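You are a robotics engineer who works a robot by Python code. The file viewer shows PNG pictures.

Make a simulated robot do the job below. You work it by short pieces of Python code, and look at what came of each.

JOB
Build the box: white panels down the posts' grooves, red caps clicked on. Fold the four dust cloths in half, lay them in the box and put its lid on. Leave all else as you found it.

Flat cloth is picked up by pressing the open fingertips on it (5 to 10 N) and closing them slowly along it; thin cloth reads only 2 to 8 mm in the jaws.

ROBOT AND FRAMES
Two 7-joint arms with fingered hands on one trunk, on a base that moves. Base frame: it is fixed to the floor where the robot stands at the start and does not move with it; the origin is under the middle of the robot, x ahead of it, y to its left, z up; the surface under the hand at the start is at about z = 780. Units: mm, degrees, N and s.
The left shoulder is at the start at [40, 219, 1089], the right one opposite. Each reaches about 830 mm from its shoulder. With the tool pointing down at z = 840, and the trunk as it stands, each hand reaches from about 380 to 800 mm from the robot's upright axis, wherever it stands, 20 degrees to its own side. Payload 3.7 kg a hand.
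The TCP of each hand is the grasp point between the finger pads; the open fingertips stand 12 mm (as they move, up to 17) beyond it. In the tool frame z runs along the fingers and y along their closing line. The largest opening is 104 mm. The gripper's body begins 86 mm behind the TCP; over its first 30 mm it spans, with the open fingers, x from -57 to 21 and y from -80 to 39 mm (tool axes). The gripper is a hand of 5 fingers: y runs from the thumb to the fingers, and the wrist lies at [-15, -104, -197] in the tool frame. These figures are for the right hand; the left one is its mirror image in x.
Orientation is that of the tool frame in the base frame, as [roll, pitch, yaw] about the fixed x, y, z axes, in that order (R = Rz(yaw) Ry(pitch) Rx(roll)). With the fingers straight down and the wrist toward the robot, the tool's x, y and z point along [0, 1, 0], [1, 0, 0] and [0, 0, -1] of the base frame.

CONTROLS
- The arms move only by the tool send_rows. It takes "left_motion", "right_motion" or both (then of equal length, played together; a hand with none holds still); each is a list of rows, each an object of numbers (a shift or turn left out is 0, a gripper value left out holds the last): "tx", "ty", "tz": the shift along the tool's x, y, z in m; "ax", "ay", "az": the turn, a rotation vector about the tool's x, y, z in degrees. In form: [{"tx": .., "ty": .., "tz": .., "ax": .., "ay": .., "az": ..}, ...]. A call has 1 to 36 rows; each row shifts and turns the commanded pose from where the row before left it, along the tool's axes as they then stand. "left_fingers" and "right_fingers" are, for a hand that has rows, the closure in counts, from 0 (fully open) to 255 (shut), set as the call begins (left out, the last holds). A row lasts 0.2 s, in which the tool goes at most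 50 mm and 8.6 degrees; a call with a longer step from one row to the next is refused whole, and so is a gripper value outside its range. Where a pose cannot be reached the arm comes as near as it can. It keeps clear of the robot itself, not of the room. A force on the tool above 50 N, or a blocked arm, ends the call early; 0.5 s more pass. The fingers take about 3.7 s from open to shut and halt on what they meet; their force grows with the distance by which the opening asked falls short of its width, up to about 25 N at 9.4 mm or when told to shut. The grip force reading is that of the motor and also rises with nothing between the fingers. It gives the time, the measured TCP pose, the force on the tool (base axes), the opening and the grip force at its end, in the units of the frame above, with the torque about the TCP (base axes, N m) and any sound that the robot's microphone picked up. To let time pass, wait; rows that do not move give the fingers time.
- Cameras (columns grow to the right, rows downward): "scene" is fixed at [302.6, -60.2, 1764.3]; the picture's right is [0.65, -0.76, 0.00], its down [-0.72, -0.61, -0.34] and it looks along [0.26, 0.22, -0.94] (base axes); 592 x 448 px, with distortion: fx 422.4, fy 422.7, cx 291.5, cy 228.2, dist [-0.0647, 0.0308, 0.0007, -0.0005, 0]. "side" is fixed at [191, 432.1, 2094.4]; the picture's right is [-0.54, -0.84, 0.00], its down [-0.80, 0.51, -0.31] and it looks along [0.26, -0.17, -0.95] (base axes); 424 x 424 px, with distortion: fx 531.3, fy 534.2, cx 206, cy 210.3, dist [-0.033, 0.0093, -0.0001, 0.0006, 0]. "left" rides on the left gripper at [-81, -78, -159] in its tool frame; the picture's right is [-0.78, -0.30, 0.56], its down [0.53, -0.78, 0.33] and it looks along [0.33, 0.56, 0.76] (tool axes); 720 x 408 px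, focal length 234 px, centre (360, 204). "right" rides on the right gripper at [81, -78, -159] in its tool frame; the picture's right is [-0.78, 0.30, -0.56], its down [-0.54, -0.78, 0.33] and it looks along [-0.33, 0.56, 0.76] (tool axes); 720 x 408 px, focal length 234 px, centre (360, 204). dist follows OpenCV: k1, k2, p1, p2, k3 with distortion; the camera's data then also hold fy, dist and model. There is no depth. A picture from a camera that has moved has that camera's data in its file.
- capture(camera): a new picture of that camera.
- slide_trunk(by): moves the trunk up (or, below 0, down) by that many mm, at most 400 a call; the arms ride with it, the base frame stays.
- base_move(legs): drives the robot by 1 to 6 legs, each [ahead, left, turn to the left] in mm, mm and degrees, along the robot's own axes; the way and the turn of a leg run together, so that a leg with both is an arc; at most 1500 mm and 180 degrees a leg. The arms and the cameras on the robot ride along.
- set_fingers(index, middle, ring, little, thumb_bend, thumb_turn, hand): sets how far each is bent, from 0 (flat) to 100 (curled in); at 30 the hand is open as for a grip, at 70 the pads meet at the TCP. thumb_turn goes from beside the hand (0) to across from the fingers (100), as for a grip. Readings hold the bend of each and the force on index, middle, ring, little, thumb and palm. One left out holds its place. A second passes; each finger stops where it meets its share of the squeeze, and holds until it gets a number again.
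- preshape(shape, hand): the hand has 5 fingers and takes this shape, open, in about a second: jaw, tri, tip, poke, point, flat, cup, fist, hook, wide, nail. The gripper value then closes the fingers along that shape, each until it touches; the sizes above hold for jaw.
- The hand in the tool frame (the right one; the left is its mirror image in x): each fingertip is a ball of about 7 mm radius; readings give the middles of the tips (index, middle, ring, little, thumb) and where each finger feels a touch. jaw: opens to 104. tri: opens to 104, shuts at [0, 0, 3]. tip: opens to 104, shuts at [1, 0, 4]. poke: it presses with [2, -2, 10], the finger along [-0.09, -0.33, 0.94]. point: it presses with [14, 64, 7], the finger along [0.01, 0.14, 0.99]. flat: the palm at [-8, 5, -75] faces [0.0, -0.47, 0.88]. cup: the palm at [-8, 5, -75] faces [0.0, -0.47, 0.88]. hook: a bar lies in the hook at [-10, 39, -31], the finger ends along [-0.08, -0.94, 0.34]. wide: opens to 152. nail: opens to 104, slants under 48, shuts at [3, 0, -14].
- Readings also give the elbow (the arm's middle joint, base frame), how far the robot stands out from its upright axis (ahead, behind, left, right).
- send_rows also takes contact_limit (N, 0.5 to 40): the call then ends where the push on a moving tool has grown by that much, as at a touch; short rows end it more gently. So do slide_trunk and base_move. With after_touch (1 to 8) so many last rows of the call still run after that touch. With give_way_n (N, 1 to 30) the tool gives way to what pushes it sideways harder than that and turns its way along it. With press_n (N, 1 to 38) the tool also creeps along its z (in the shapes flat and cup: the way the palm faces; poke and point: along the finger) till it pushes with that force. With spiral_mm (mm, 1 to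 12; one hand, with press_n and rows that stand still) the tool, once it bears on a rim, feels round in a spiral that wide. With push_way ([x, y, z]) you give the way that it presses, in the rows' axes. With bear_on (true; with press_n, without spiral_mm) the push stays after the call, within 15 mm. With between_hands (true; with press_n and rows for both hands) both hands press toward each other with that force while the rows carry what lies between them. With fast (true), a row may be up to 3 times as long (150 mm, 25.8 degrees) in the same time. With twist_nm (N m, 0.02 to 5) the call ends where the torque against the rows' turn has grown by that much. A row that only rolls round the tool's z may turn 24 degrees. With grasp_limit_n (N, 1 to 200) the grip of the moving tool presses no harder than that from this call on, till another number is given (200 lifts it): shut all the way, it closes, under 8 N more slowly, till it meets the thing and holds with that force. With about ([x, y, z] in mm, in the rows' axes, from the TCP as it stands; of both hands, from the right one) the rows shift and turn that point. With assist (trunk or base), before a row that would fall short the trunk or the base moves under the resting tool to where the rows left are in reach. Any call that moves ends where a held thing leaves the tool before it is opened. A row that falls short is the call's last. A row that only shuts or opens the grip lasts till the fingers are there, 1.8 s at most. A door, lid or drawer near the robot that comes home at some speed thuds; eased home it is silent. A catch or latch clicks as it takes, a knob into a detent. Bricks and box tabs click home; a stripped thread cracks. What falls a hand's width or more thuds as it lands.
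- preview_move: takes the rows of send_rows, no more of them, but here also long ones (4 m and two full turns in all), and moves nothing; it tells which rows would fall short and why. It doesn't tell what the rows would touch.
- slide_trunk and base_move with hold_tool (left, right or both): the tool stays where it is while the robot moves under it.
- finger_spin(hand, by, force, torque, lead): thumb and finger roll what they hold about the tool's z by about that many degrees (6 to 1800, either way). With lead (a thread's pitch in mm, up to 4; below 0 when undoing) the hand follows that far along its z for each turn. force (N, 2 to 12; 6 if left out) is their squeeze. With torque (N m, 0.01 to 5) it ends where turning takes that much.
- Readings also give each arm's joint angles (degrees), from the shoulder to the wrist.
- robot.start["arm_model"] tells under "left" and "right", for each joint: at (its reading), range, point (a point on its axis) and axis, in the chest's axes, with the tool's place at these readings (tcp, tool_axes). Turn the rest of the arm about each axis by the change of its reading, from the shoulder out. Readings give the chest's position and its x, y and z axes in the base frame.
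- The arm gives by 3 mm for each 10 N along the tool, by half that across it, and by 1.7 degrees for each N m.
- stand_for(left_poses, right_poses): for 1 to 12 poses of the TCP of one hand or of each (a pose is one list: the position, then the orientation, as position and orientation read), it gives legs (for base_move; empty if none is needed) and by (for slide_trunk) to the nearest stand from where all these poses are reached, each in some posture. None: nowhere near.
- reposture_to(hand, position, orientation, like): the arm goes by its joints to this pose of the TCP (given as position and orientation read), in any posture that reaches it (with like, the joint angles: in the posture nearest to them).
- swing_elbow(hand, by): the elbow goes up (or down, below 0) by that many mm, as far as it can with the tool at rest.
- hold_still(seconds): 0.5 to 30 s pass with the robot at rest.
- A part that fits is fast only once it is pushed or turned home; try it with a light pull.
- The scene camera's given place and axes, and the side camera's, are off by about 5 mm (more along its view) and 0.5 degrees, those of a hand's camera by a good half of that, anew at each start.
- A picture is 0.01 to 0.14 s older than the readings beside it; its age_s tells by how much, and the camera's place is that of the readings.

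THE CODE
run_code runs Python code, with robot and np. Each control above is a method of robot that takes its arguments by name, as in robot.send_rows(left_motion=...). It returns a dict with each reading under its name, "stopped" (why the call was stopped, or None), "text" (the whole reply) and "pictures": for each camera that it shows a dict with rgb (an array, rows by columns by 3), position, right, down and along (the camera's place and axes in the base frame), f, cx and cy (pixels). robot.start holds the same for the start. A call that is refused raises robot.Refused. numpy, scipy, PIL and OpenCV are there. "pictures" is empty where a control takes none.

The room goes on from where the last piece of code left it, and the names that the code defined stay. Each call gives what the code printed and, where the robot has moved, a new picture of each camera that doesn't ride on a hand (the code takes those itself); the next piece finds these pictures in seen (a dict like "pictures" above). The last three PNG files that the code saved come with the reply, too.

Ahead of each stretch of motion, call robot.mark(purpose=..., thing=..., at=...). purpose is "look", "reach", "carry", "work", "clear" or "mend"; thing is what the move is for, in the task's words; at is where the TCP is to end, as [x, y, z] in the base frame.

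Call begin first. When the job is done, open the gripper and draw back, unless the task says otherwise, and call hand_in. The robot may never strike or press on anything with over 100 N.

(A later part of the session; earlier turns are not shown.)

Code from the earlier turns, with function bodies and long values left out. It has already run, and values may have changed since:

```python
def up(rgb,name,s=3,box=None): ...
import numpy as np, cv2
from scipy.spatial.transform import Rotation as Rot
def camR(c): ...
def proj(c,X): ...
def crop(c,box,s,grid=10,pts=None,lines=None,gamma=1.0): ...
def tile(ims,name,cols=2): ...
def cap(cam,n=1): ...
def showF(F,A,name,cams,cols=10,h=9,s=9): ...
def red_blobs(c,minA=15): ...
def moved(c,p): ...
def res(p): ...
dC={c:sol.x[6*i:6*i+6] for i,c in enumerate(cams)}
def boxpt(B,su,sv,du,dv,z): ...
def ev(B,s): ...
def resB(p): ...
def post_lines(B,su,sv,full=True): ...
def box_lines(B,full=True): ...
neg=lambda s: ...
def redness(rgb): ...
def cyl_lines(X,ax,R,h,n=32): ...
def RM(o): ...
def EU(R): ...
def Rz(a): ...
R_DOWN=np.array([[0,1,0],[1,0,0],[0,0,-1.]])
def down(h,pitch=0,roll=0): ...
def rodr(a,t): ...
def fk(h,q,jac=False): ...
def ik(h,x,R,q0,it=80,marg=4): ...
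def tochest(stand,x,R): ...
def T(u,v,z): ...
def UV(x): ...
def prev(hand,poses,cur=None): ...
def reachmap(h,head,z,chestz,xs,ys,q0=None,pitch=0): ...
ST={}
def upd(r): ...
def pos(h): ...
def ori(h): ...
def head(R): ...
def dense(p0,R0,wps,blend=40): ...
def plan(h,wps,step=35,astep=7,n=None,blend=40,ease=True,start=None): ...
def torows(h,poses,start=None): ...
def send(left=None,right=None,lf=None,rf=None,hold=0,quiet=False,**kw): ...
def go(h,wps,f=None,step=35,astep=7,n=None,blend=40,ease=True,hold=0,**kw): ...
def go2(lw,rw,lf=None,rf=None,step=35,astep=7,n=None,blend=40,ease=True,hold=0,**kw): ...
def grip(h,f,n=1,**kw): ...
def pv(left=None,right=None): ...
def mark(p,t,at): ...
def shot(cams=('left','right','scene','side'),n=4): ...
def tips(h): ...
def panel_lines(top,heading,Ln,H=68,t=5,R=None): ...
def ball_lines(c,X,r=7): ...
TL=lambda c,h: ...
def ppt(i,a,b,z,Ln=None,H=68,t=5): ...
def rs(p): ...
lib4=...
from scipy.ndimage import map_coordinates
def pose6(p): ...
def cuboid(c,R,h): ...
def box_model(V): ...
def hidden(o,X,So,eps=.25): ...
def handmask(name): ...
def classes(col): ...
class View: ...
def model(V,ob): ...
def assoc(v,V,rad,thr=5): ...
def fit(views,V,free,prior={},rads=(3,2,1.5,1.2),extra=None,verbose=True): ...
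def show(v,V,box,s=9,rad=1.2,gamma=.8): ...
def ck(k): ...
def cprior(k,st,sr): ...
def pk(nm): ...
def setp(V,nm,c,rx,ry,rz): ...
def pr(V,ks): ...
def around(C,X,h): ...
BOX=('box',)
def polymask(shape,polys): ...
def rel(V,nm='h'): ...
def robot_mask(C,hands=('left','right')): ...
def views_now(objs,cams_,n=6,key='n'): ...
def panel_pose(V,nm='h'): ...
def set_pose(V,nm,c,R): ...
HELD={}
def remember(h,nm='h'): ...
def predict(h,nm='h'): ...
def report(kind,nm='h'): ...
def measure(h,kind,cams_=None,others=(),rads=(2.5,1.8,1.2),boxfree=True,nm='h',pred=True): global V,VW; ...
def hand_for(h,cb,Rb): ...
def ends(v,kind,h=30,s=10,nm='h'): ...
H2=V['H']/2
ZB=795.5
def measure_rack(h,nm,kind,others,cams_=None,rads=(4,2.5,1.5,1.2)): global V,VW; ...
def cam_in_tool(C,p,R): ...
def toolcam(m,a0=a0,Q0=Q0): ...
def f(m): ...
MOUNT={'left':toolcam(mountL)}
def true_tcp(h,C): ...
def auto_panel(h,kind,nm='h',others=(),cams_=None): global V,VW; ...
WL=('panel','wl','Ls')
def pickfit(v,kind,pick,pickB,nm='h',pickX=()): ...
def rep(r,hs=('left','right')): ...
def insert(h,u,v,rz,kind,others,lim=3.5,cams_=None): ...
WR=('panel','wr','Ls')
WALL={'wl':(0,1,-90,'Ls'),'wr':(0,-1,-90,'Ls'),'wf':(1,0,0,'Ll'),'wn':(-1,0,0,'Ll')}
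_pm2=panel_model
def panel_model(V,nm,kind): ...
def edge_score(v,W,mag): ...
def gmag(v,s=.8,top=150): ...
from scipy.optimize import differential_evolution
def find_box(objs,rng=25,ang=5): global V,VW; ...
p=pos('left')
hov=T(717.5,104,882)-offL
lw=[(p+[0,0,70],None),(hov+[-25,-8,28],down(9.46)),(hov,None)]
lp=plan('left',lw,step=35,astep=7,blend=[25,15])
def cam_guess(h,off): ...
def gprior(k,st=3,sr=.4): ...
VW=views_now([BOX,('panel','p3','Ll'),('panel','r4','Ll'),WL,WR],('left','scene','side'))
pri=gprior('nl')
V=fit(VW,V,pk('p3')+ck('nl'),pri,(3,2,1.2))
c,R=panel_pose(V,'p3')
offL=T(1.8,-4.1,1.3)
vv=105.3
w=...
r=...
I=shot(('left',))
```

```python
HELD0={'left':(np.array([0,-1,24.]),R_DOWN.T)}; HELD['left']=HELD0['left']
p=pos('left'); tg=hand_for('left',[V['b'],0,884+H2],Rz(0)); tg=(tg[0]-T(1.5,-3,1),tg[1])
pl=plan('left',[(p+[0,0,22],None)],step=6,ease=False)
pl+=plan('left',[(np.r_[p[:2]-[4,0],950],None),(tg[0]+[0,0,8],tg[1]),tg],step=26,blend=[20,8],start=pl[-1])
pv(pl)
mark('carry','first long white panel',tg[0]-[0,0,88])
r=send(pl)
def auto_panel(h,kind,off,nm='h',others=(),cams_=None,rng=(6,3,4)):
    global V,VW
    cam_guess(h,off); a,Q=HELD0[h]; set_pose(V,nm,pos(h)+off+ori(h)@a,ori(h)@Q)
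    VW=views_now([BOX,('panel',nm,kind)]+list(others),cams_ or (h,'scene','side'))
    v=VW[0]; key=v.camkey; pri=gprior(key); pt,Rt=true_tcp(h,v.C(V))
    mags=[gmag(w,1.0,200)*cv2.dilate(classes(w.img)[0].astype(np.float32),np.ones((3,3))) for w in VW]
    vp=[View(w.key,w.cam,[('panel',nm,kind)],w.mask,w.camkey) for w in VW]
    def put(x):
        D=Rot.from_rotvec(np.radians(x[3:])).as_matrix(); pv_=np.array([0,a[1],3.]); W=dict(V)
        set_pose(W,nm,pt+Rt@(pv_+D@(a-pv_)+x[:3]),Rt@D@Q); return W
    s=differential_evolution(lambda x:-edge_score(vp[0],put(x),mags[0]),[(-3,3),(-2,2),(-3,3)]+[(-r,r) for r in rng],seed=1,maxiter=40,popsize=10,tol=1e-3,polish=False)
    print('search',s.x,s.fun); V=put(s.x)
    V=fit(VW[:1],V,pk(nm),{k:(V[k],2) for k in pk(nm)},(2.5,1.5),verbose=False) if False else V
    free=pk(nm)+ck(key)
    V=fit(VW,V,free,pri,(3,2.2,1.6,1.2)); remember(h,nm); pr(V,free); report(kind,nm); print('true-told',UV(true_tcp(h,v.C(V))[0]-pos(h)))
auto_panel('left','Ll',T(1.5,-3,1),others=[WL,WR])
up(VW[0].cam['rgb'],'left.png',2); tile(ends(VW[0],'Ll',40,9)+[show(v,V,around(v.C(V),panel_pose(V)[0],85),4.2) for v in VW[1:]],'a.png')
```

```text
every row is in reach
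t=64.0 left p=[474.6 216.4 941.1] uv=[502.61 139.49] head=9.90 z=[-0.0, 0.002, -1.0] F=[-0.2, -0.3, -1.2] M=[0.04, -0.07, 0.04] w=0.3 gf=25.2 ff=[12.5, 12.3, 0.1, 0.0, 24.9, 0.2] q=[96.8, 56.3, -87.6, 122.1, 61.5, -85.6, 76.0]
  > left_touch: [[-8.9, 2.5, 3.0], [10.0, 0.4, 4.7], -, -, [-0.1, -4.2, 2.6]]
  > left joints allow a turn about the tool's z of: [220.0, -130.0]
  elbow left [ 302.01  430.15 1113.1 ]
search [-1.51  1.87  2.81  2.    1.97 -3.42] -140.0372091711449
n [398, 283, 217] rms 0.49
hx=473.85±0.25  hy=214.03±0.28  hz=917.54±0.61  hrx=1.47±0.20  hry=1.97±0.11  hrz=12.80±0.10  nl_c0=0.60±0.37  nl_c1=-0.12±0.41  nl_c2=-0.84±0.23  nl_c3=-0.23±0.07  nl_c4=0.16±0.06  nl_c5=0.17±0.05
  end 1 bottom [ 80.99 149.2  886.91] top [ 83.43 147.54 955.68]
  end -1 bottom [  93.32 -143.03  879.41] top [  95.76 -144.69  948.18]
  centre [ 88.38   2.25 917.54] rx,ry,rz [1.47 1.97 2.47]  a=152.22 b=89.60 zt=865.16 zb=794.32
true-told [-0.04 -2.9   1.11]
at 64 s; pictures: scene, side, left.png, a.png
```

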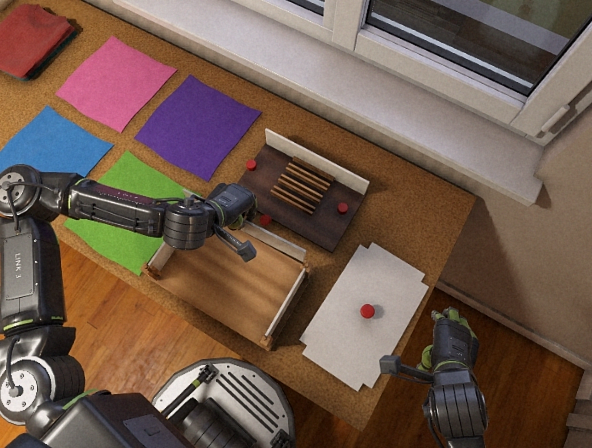

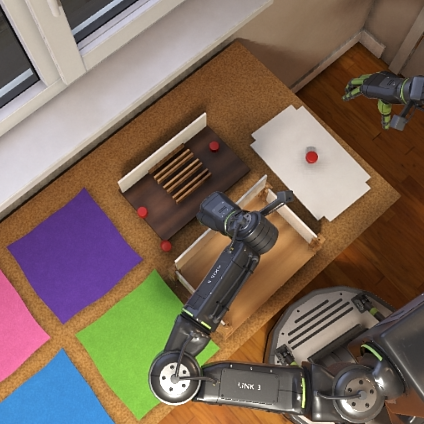

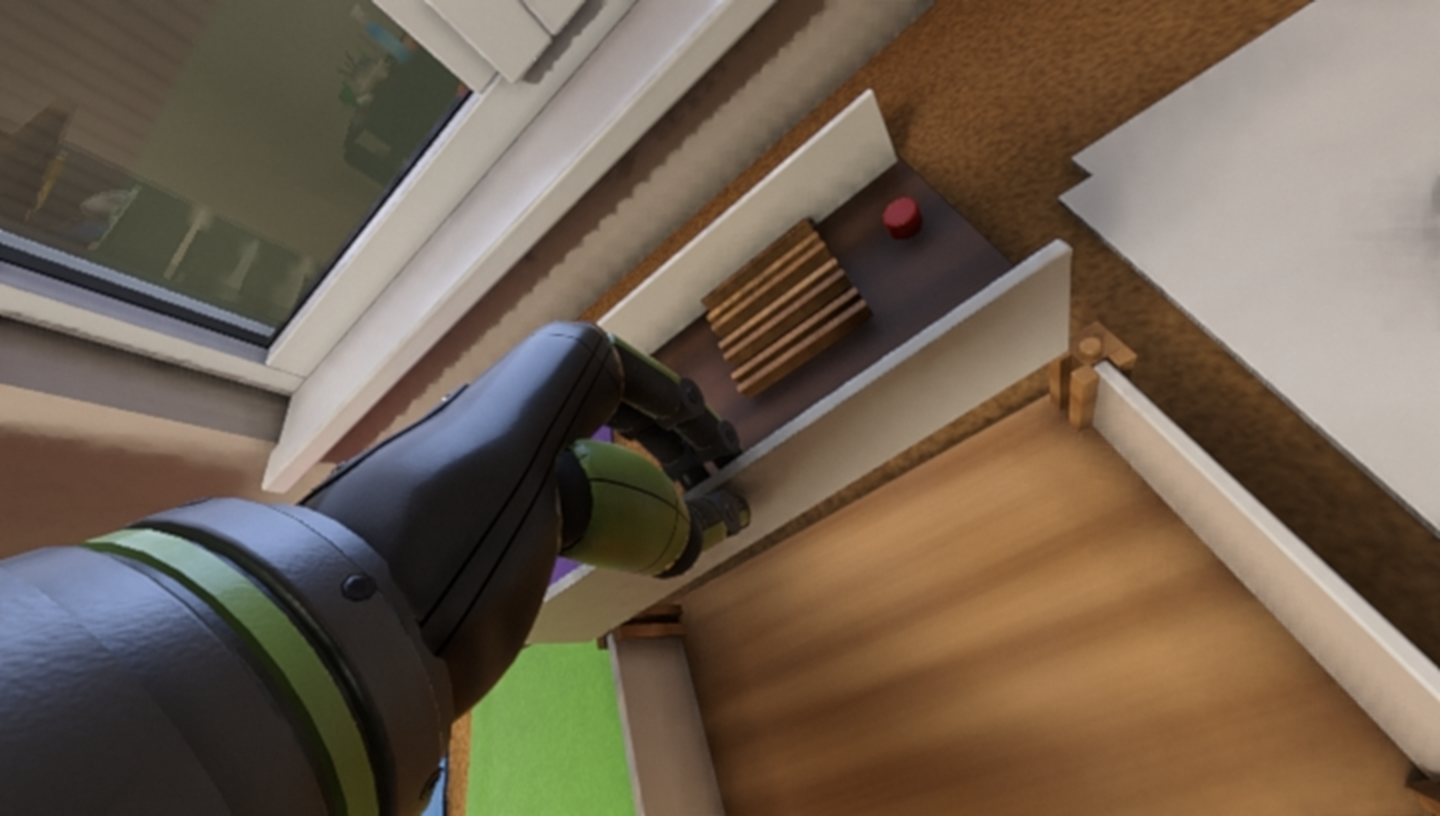

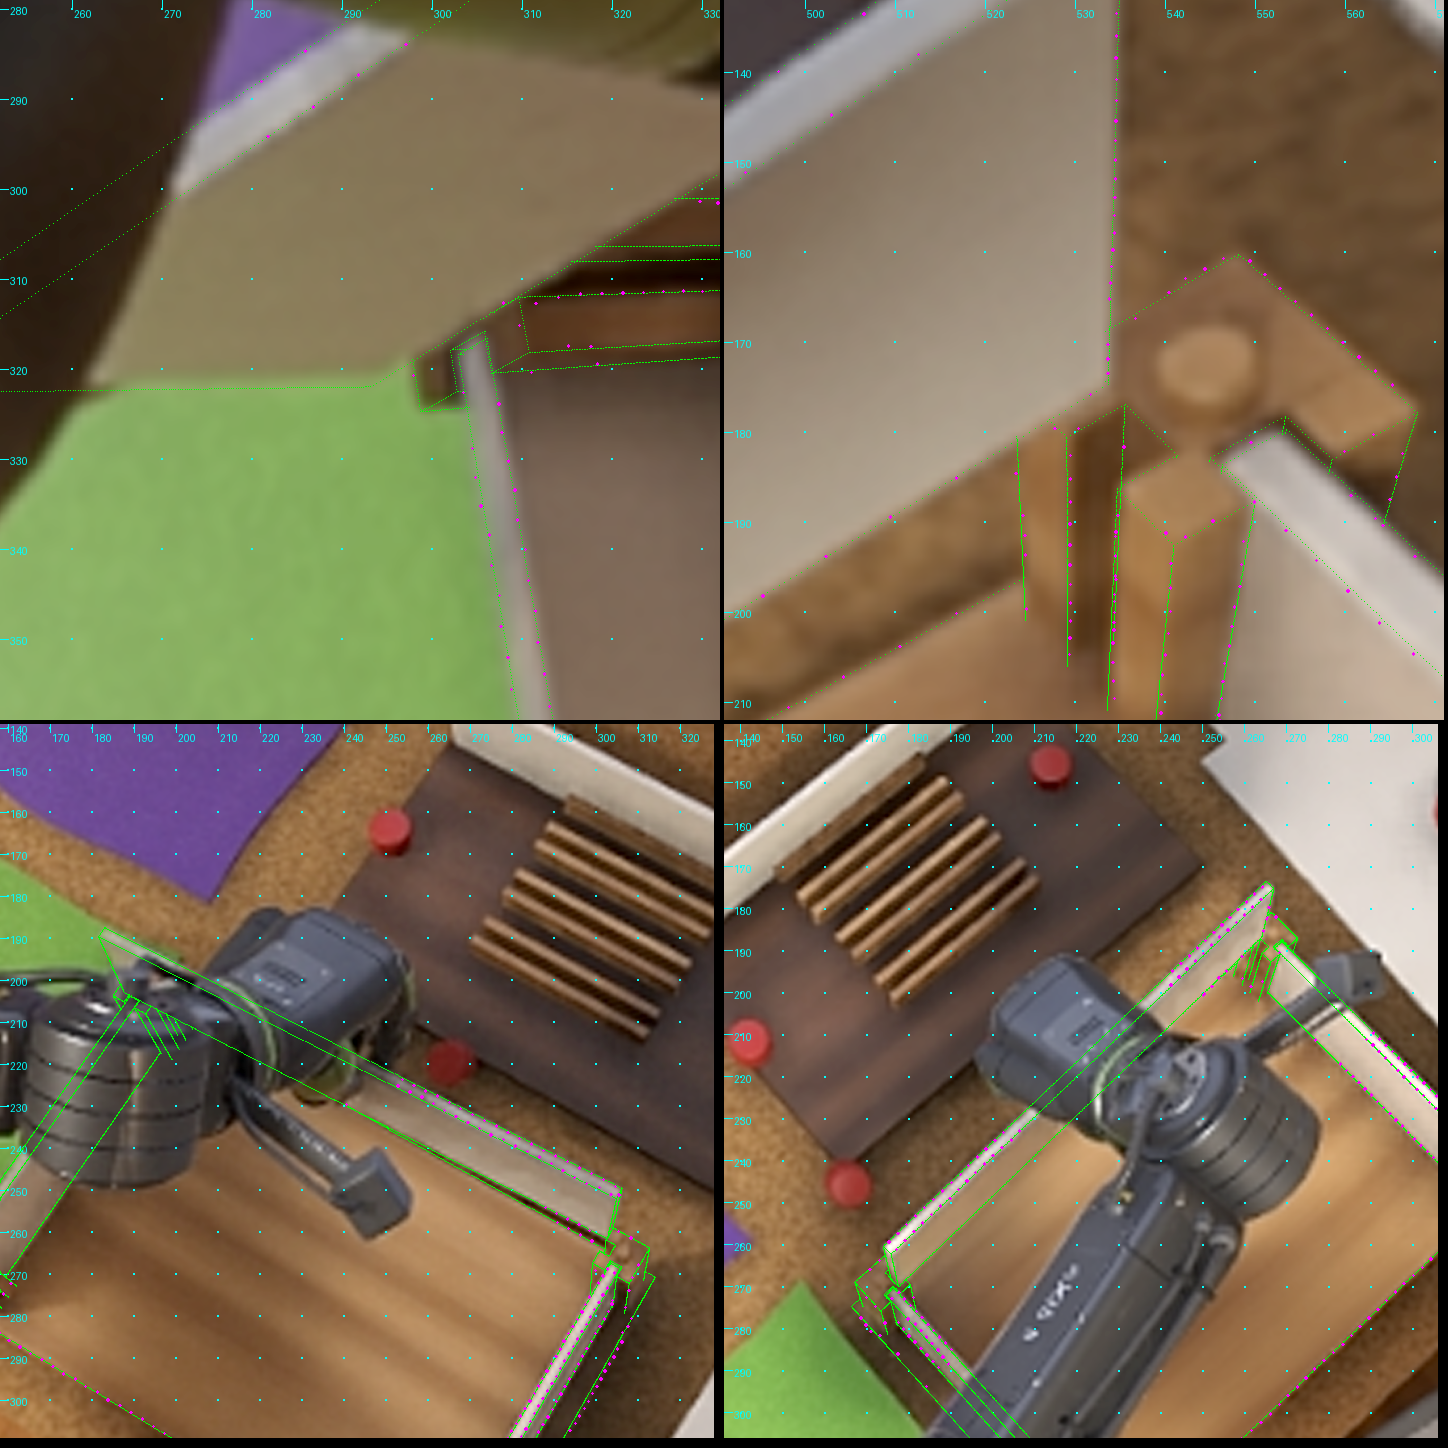

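```python
src=lib4[lib4.index('def assoc'):lib4.index('def fit(')].replace("good&=wh.any(1)","good&=(wh.any(1) if v.cam.get('name') not in('left','right') else ((sides.max(-1)-sides.min(-1))/(sides.max(-1)+1e-6)<.5).any(1)&(sides.max(-1).max(1)>55))")
exec(src)
free=pk('h')+ck('nl')+['cx','cy','th']
V=fit(VW,V,free,gprior('nl'),(2,1.5,1.2)); remember('left'); pr(V,free); report('Ll')
tg=hand_for('left',[V['b'],0,V['zt']+7+H2],Rz(0)); print(tg[0]-pos('left'))
r=go('left',[tg],step=3.5,astep=1)
measure('left','Ll',others=[WL,WR],rads=(3,2,1.2))
tile(ends(VW[0],'Ll',30,12),'a.png')
```

```text
n [461, 286, 218] rms 0.48
hx=474.16±0.17  hy=214.01±0.30  hz=916.53±0.38  hrx=1.19±0.19  hry=1.95±0.12  hrz=12.72±0.09  nl_c0=0.42±0.36  nl_c1=0.47±0.35  nl_c2=-1.06±0.20  nl_c3=-0.14±0.07  nl_c4=0.16±0.06  nl_c5=0.06±0.05  cx=387.25±0.10  cy=195.90±0.08  th=10.37±0.04
  end 1 bottom [ 81.65 148.98 885.17] top [ 84.05 147.65 953.95]
  end -1 bottom [  93.44 -143.31  879.11] top [  95.85 -144.63  947.89]
  centre [ 88.75   2.17 916.53] rx,ry,rz [1.19 1.95 2.35]  a=152.22 b=89.60 zt=865.16 zb=794.32
[ 0.42 -1.65 -9.98]
t=65.3 left p=[474.9 214.9 931.6] uv=[502.67 137.96] head=8.04 z=[0.035, -0.02, -0.999] F=[-0.1, 0.1, -0.9] M=[0.0, -0.03, 0.01] w=0.3 gf=25.6 ff=[10.1, 14.4, 0.2, 0.0, 24.1, 0.0] q=[94.8, 58.1, -87.9, 123.9, 58.4, -81.9, 76.0]
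  > left_touch: [[-5.5, 2.9, 3.8], [6.7, 1.1, 2.4], -, -, [0.6, -3.6, 3.2]]
  > left joints allow a turn about the tool's z of: [220.0, -110.0]
  elbow left [ 296.02  437.07 1106.1 ]
n [459, 290, 217] rms 0.49
cx=387.22±0.10  cy=195.90±0.08  th=10.39±0.04  nl_c0=0.76±0.41  nl_c1=-0.25±0.35  nl_c2=-0.68±0.20  nl_c3=-0.27±0.07  nl_c4=0.12±0.07  nl_c5=0.11±0.05
  end 1 bottom [ 84.25 145.96 872.15] top [ 84.3  146.07 940.99]
  end -1 bottom [  95.75 -146.4   872.62] top [  95.79 -146.29  941.46]
  centre [ 90.02  -0.16 906.8 ] rx,ry,rz [-0.09  0.04  2.25]  a=152.22 b=89.60 zt=865.16 zb=794.32
at 65 s; pictures: scene, side, a.png
```

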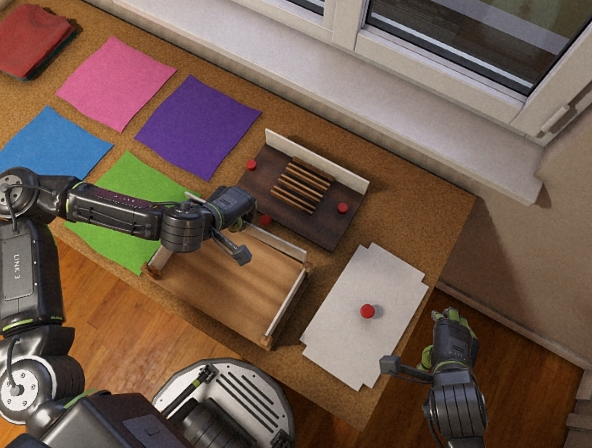

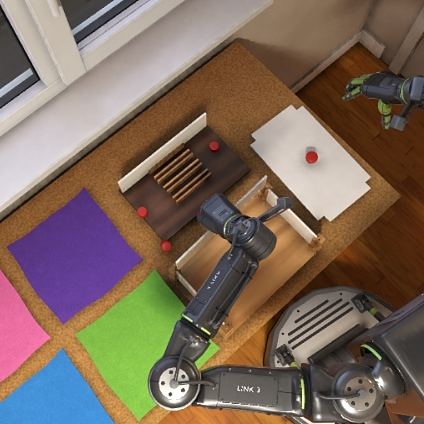

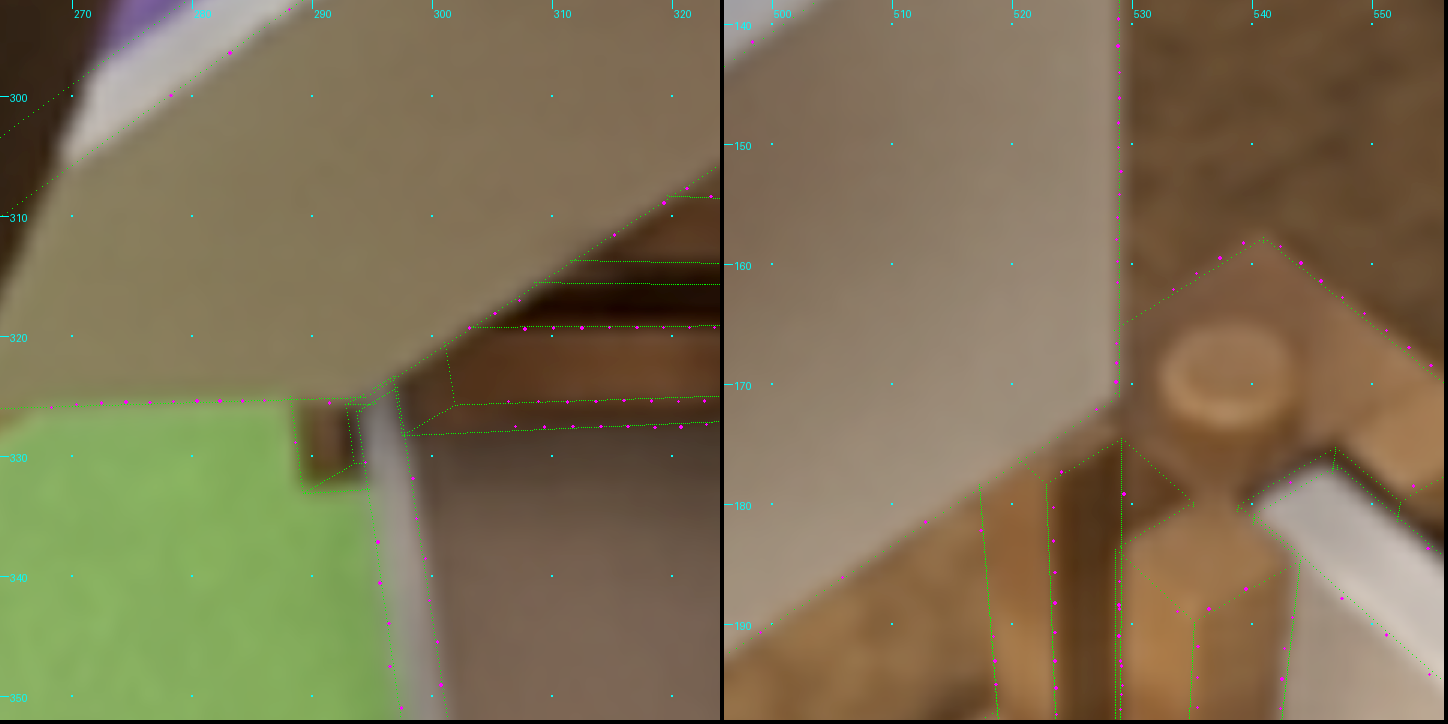

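```python
def inhand(h='left'): 
    a,Q=HELD[h]; print('in hand',a,np.degrees(Rot.from_matrix(Q@R_DOWN).as_rotvec()),ST[h+'_fingertips'][:2],ST[h+'_fingertips'][4])
inhand()
tg=hand_for('left',[V['b'],0,V['zt']+4+H2],Rz(0))
r=go('left',[tg],n=3,ease=False,hold=2)
measure('left','Ll',others=[WL,WR],rads=(4,3,2,1.2)); inhand()
tile(ends(VW[0],'Ll',30,12),'a.png')
```

```text
in hand [-2.41 -0.31 24.86] [ 1.78  1.38 -4.62] [[-5.7, 6.8, 2.5], [8.0, 6.0, 2.5]] [0.3, -8.9, 3.3]
t=66.3 left p=[475.1 214.6 928.1] uv=[502.82 137.64] head=5.84 z=[0.037, -0.016, -0.999] F=[0.1, -0.3, -0.6] M=[0.04, 0.02, 0.02] w=0.0 gf=24.8 ff=[10.3, 14.9, 0.0, 0.0, 25.0, 0.0] q=[94.2, 58.7, -88.1, 124.1, 57.9, -80.2, 73.9]
  > left_mean force: [0.2, -0.26, -0.92]
  > left_touch: [[-6.5, 2.1, 3.6], [7.6, 0.9, 3.1], -, -, [1.1, -3.4, 3.2]]
  > right_mean force: [0.09, -0.13, -0.2]
  > left joints allow a turn about the tool's z of: [220.0, -110.0]
  elbow left [ 293.27  439.53 1103.  ]
n [448, 281, 209] rms 0.48
cx=387.24±0.11  cy=195.91±0.08  th=10.36±0.04  nl_c0=1.39±0.49  nl_c1=-0.30±0.34  nl_c2=-0.80±0.19  nl_c3=-0.24±0.07  nl_c4=0.02±0.08  nl_c5=0.12±0.05
  end 1 bottom [ 90.85 147.02 871.25] top [ 90.4  145.88 940.07]
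  end -1 bottom [  88.92 -145.52  866.42] top [  88.48 -146.66  935.25]
  centre [ 89.66   0.18 903.25] rx,ry,rz [ 0.95 -0.36 -0.38]  a=152.22 b=89.60 zt=865.16 zb=794.32
in hand [-1.93 -0.8  24.88] [ 1.63  2.13 -4.14] [[-4.9, 7.6, 3.9], [8.3, 4.7, 2.5]] [0.3, -8.9, 3.3]
at 66 s; pictures: scene, side, a.png
```

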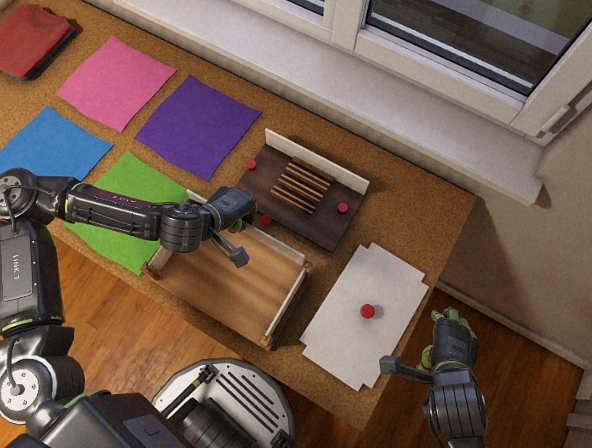

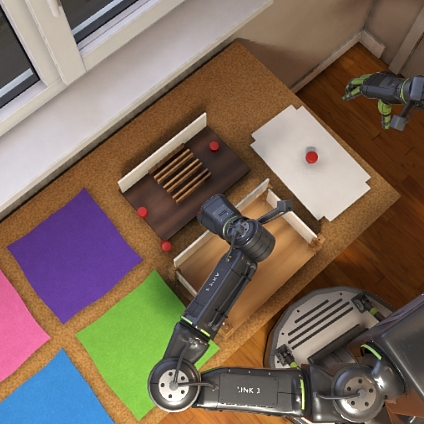

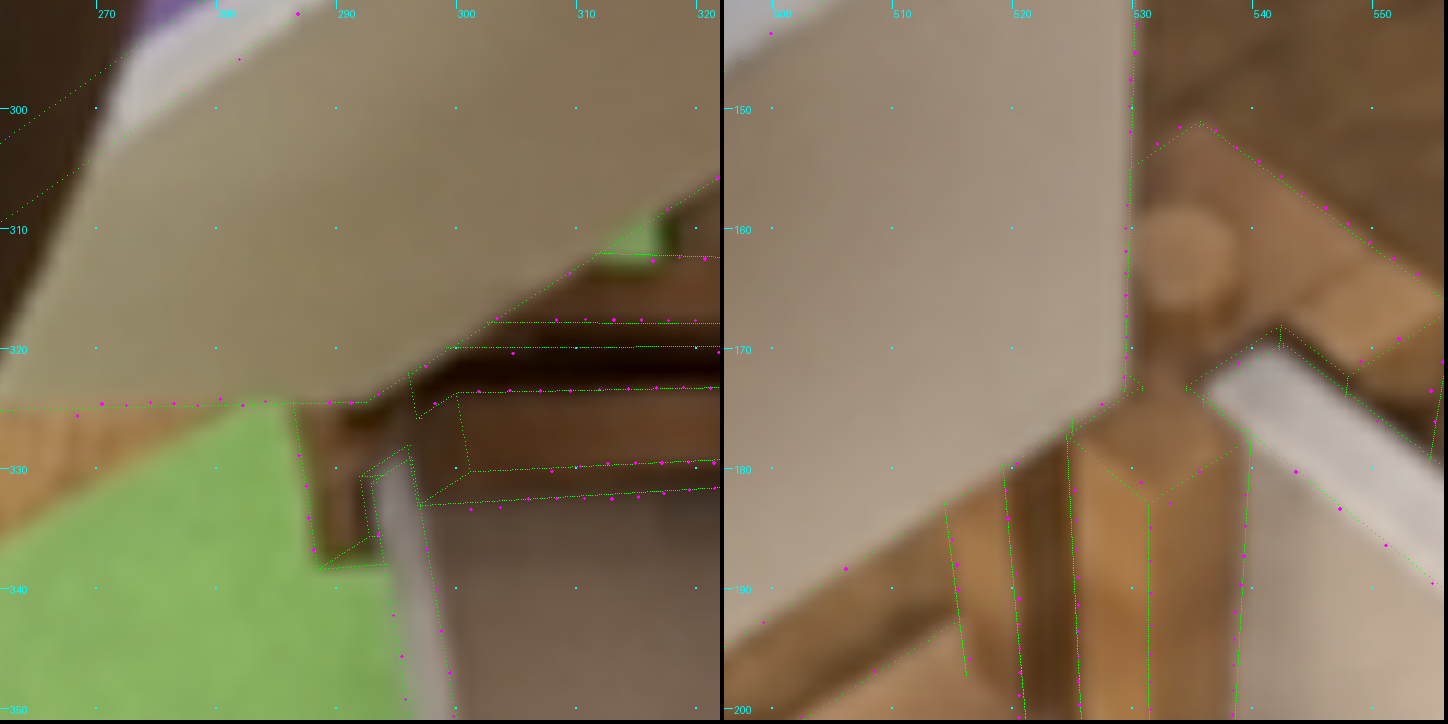

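```python
mark('work','first long white panel down the far grooves',pos('left')-[0,0,73])
def Rx(a): return Rot.from_euler('x',a,degrees=True).as_matrix()
def by_corner(h,e,corner,rx,rz=0,kind='Ll'):
    Rb=Rz(rz)@Rx(rx); return hand_for(h,np.array(corner)-Rb@[0,e*V[kind]/2,-H2],Rb)
a=by_corner('left',-1,[V['b'],-145.7,866.6],1.0); b=by_corner('left',-1,[V['b'],-145.9,862.3],1.0)
r=send([a]+plan('left',[b],n=2,ease=False,start=a),contact_limit=2.5)
measure('left','Ll',others=[WL,WR],rads=(4,3,2,1.2)); inhand()
tile(ends(VW[0],'Ll',30,12),'a.png')
```

```text
t=67.2 left p=[474.5 214.3 925. ] uv=[502.18 137.43] head=5.84 z=[0.03, -0.021, -0.999] F=[0.2, -0.2, -0.8] M=[0.02, 0.01, 0.03] w=0.0 gf=25.2 ff=[10.3, 14.9, 0.1, 0.0, 25.0, 0.1] q=[93.8, 58.7, -88.1, 123.9, 58.1, -79.8, 73.9]
  > left_touch: [[-6.0, 1.8, 2.6], [8.1, 1.2, 2.7], -, -, [0.2, -4.8, 2.7]]
  > left joints allow a turn about the tool's z of: [220.0, -110.0]
  elbow left [ 293.47  439.5  1102.2 ]
n [450, 284, 211] rms 0.47
cx=387.26±0.10  cy=195.72±0.08  th=10.37±0.04  nl_c0=1.30±0.49  nl_c1=-0.64±0.34  nl_c2=-0.76±0.19  nl_c3=-0.27±0.07  nl_c4=0.09±0.09  nl_c5=0.15±0.05
  end 1 bottom [ 90.31 146.24 866.99] top [ 90.48 145.66 935.83]
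  end -1 bottom [  88.36 -146.33  864.52] top [  88.53 -146.91  933.35]
  centre [ 89.42  -0.34 900.17] rx,ry,rz [ 0.48  0.15 -0.38]  a=152.22 b=89.60 zt=865.16 zb=794.32
in hand [-2.27 -0.21 24.89] [ 1.71  1.94 -4.16] [[-4.9, 7.6, 3.9], [8.3, 4.7, 2.5]] [0.3, -8.9, 3.3]
at 67 s; pictures: scene, side, a.png
```

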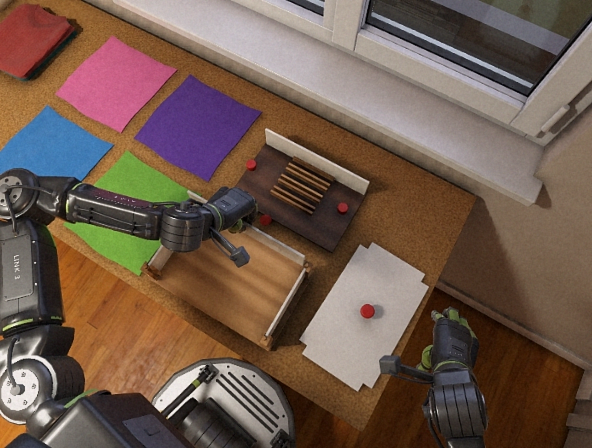

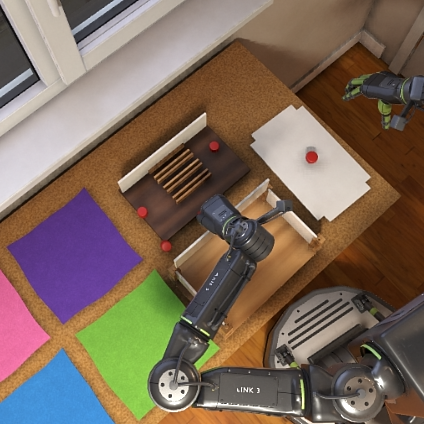

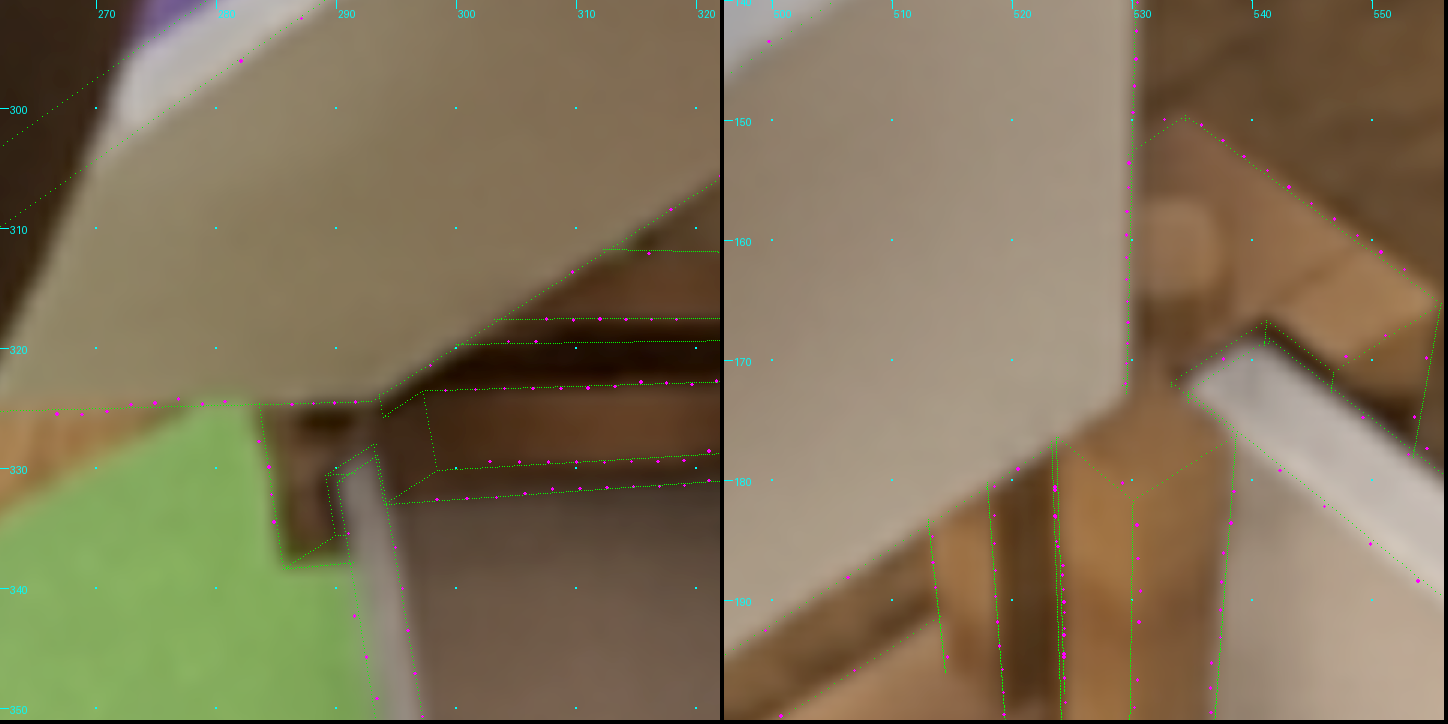

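```python
a=by_corner('left',-1,[V['b']+.1,-146.0,865.0],0.7,0.05)
r=send([a,a],contact_limit=2.5)
measure('left','Ll',others=[WL,WR],rads=(3,2,1.2)); inhand()
tile(ends(VW[0],'Ll',30,12),'a.png')
```

```text
t=68.3 left p=[475.6 214.6 925.5] uv=[503.32 137.56] head=6.34 z=[0.035, -0.015, -0.999] F=[-0.1, -0.2, -0.6] M=[0.02, -0.01, 0.02] w=0.0 gf=25.1 ff=[9.8, 15.1, 0.0, 0.0, 24.8, 0.1] q=[93.9, 58.5, -88.1, 124.0, 57.5, -80.4, 74.5]
  > left_touch: [[-9.1, 0.7, 3.9], [8.1, 2.1, 2.8], -, -, [0.7, -5.2, 2.9]]
  > left joints allow a turn about the tool's z of: [220.0, -110.0]
  elbow left [ 295.07  438.13 1102.3 ]
n [326, 266, 214] rms 0.54
cx=387.34±0.12  cy=195.93±0.08  th=10.39±0.05  nl_c0=1.33±0.61  nl_c1=-0.47±0.39  nl_c2=-0.65±0.23  nl_c3=-0.25±0.08  nl_c4=0.03±0.10  nl_c5=0.15±0.06
  end 1 bottom [ 84.83 155.31 915.35] top [ 85.92 139.87 982.42]
  end -1 bottom [  86.26 -129.82  849.72] top [  87.35 -145.25  916.79]
  centre [ 86.09   5.03 916.07] rx,ry,rz [12.96  0.82  0.48]  a=152.22 b=89.60 zt=865.16 zb=794.32
in hand [ 2.46 -4.57  9.24] [ 3.18 14.1  -4.24] [[-9.1, 4.7, 3.4], [7.2, 5.7, 3.5]] [1.2, -9.0, 2.8]
at 68 s; pictures: scene, side, a.png
```

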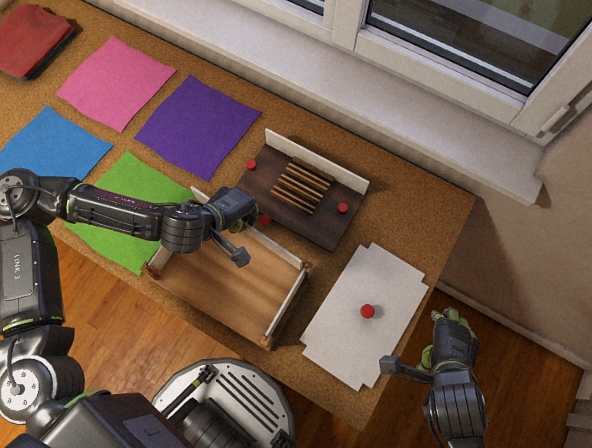

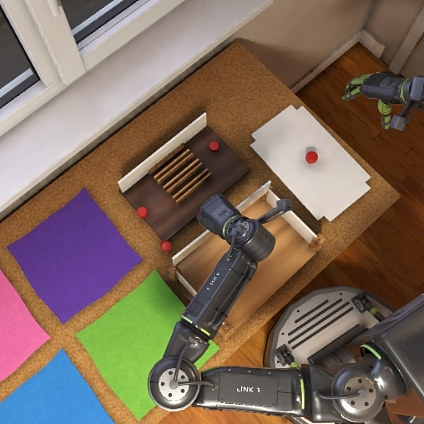

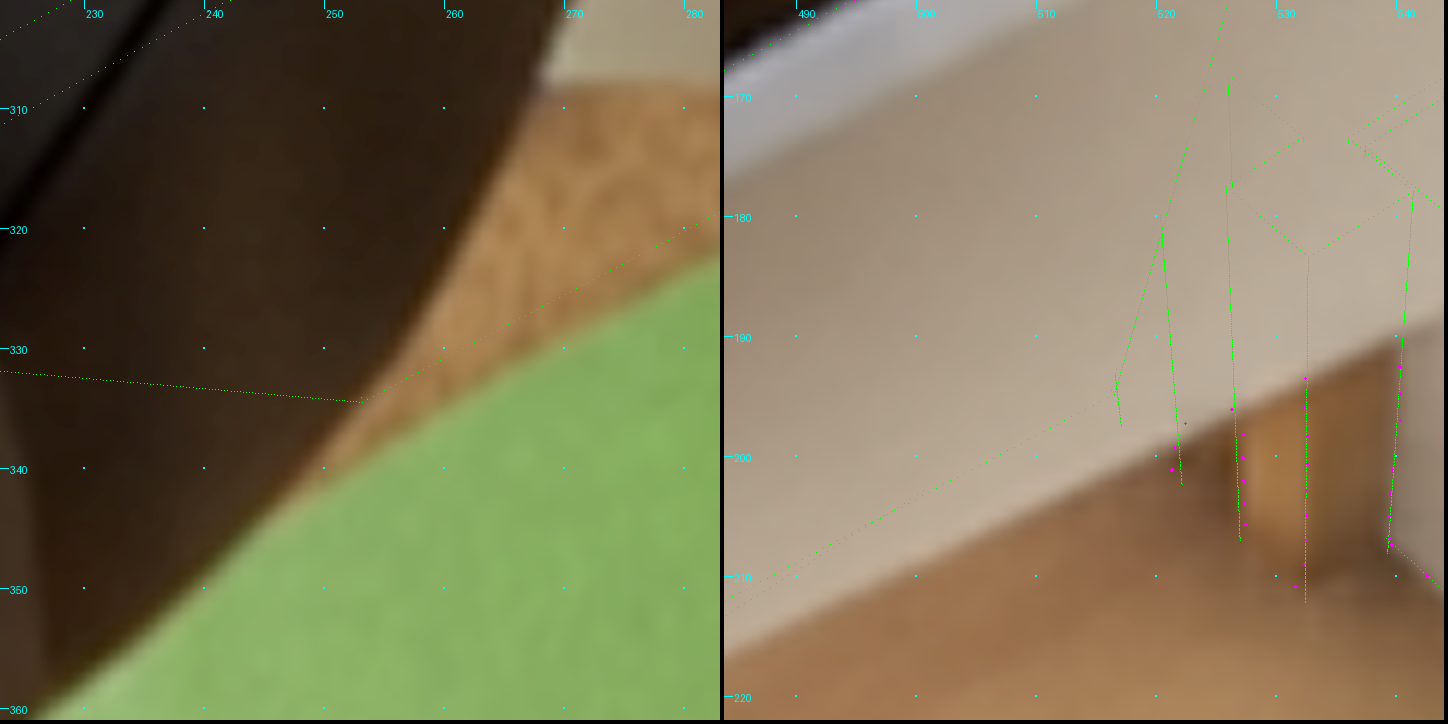

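```python
V['cx'],V['cy'],V['th']=387.25,195.9,10.37
auto_panel('left','Ll',T(0,-2.9,1.1),others=[WL,WR],rng=(6,4,9)); inhand()
up(VW[0].cam['rgb'],'left.png',2); tile(ends(VW[0],'Ll',40,9)+[show(v,V,around(v.C(V),panel_pose(V)[0],85),4.2) for v in VW[1:]],'a.png')
```

```text
search [ 1.68  0.48  1.12 -0.19 -0.01  3.63] -126.41426259837796
n [399, 283, 210] rms 0.55
hx=479.05±0.17  hy=207.25±0.35  hz=894.49±0.46  hrx=2.84±0.25  hry=-0.26±0.15  hrz=4.66±0.10  nl_c0=1.62±0.57  nl_c1=-0.46±0.35  nl_c2=-0.72±0.20  nl_c3=-0.25±0.07  nl_c4=-0.00±0.10  nl_c5=0.17±0.05
  end 1 bottom [107.18 141.71 867.35] top [106.53 138.36 936.1 ]
  end -1 bottom [  78.16 -149.07  852.88] top [  77.51 -152.43  921.63]
  centre [ 92.34  -5.36 894.49] rx,ry,rz [ 2.84 -0.26 -5.71]  a=152.22 b=89.60 zt=865.16 zb=794.32
true-told [-0.09 -3.4   0.57]
in hand [-7.08  1.59 31.22] [1.61 3.9  1.7 ] [[-9.1, 4.7, 3.4], [7.2, 5.7, 3.5]] [1.2, -9.0, 2.8]
at 68 s; pictures: left.png, a.png
```

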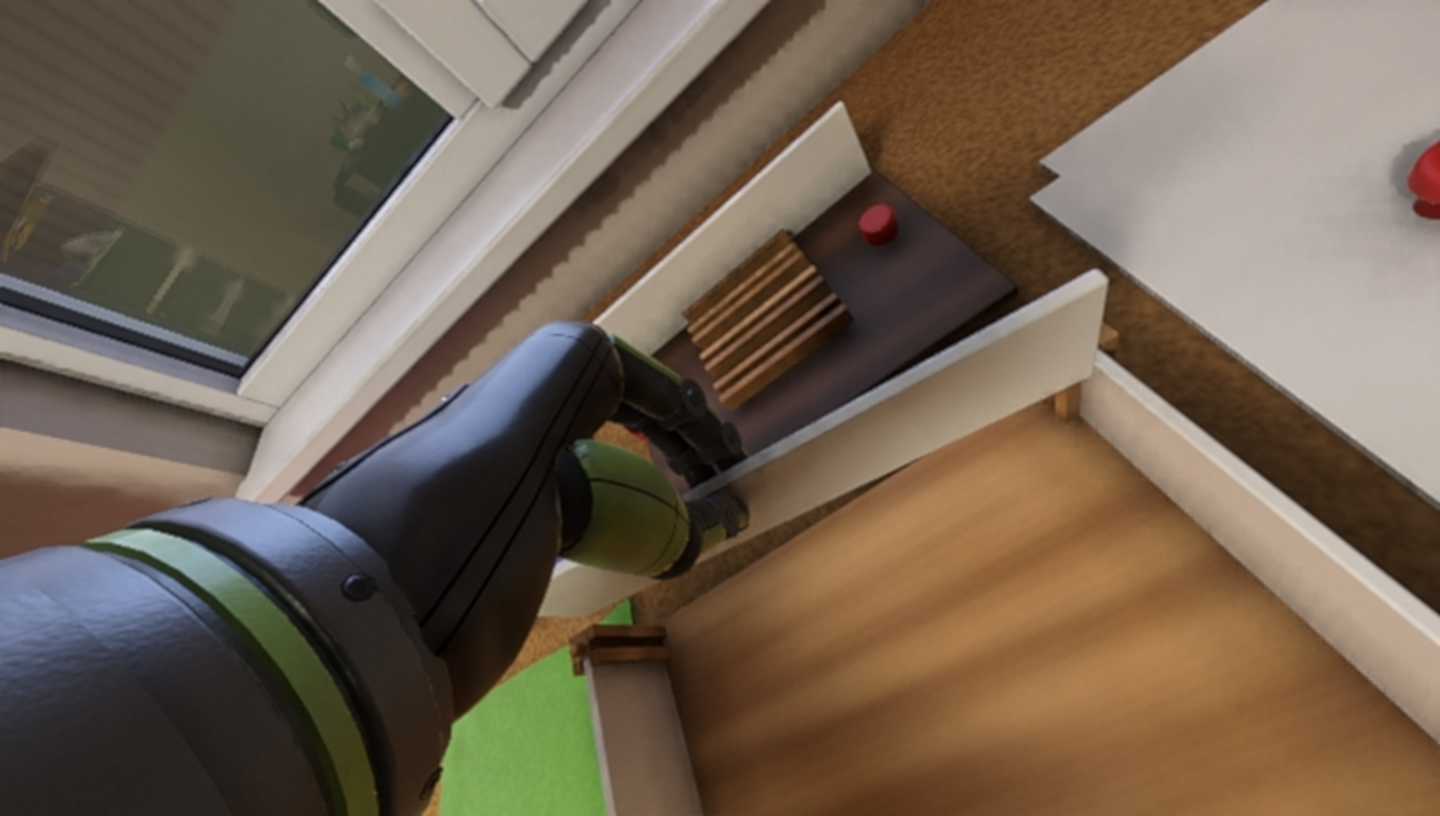

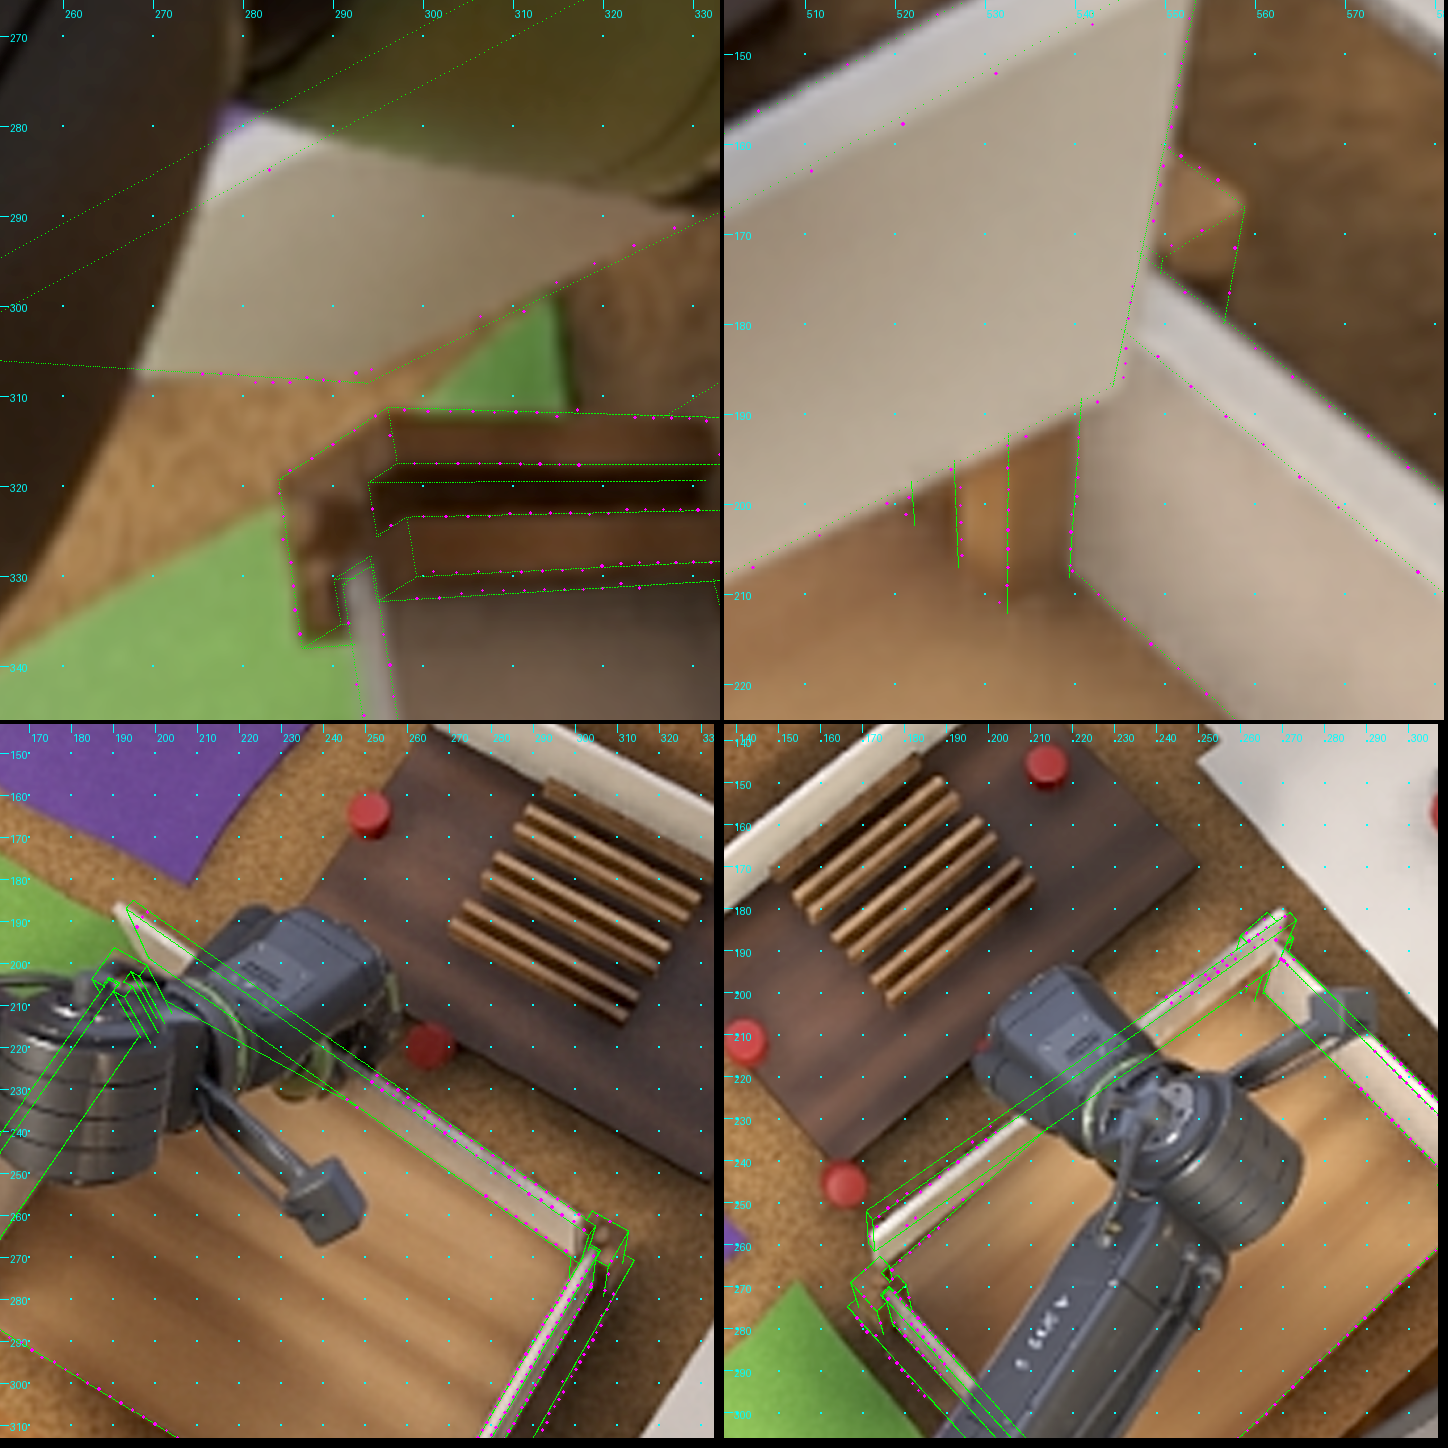

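```python
def pinch_extra(h,pin,nm='h',key='nl',sd=(.5,1.2,1.2)):
    def ex(W):
        C=moved(VW[0].cam,np.array([W[k] for k in ck(key)])); pt,Rt=true_tcp(h,C); c,R=panel_pose(W,nm)
        return (R.T@(pt+Rt@[0,-1.3,3.2]-c)-pin)/sd
    return ex
def refit(h,kind,pin,nm='h',rng=(6,5,10),rads=(2.5,1.8,1.2)):
    global V
    v=VW[0]; pt,Rt=true_tcp(h,v.C(V)); P_=pt+Rt@[0,-1.3,3.2]
    mags=[gmag(w,1.0,200) for w in VW]; vp=[View(w.key,w.cam,[('panel',nm,kind)],w.mask,w.camkey) for w in VW]
    def put(x):
        R=Rt@Rot.from_rotvec(np.radians(x[3:])).as_matrix()@R_DOWN.T; W=dict(V); set_pose(W,nm,P_-R@(pin+x[:3]),R); return W
    s=differential_evolution(lambda x:-sum(edge_score(w,put(x),m)*k for w,m,k in zip(vp,mags,(1,.35,.35))),[(-1,1),(-2,2),(-2,2)]+[(-r,r) for r in rng],seed=1,maxiter=30,popsize=10,tol=1e-3,polish=False)
    print('search',s.x,s.fun); V=put(s.x); free=pk(nm)+ck(v.camkey)
    V=fit(VW,V,free,gprior(v.camkey,1,.2),rads,extra=pinch_extra(h,pin,nm,v.camkey)); remember(h,nm); report(kind,nm); print('pinch',pinch_extra(h,0,nm,v.camkey,1)(V)); inhand(h)
pin=np.array([0,-1,21.])
refit('left','Ll',pin)
tile(ends(VW[0],'Ll',40,9)+[show(v,V,around(v.C(V),panel_pose(V)[0],85),4.2) for v in VW[1:]],'a.png')
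```

```text
search [-0.86  1.98  1.51  0.44  1.8   2.58] -247.6727610101688
n [404, 283, 215] rms 0.58
  end 1 bottom [108.55 143.99 867.77] top [107.28 142.71 936.58]
  end -1 bottom [  74.69 -146.56  861.73] top [  73.42 -147.84  930.54]
  centre [ 90.98  -1.93 899.16] rx,ry,rz [ 1.18 -0.93 -6.67]  a=152.22 b=89.60 zt=865.16 zb=794.32
pinch [-1.56  1.41 23.61]
in hand [-3.85  0.14 26.44] [0.97 2.22 2.63] [[-9.1, 4.7, 3.4], [7.2, 5.7, 3.5]] [1.2, -9.0, 2.8]
at 68 s; pictures: a.png
```

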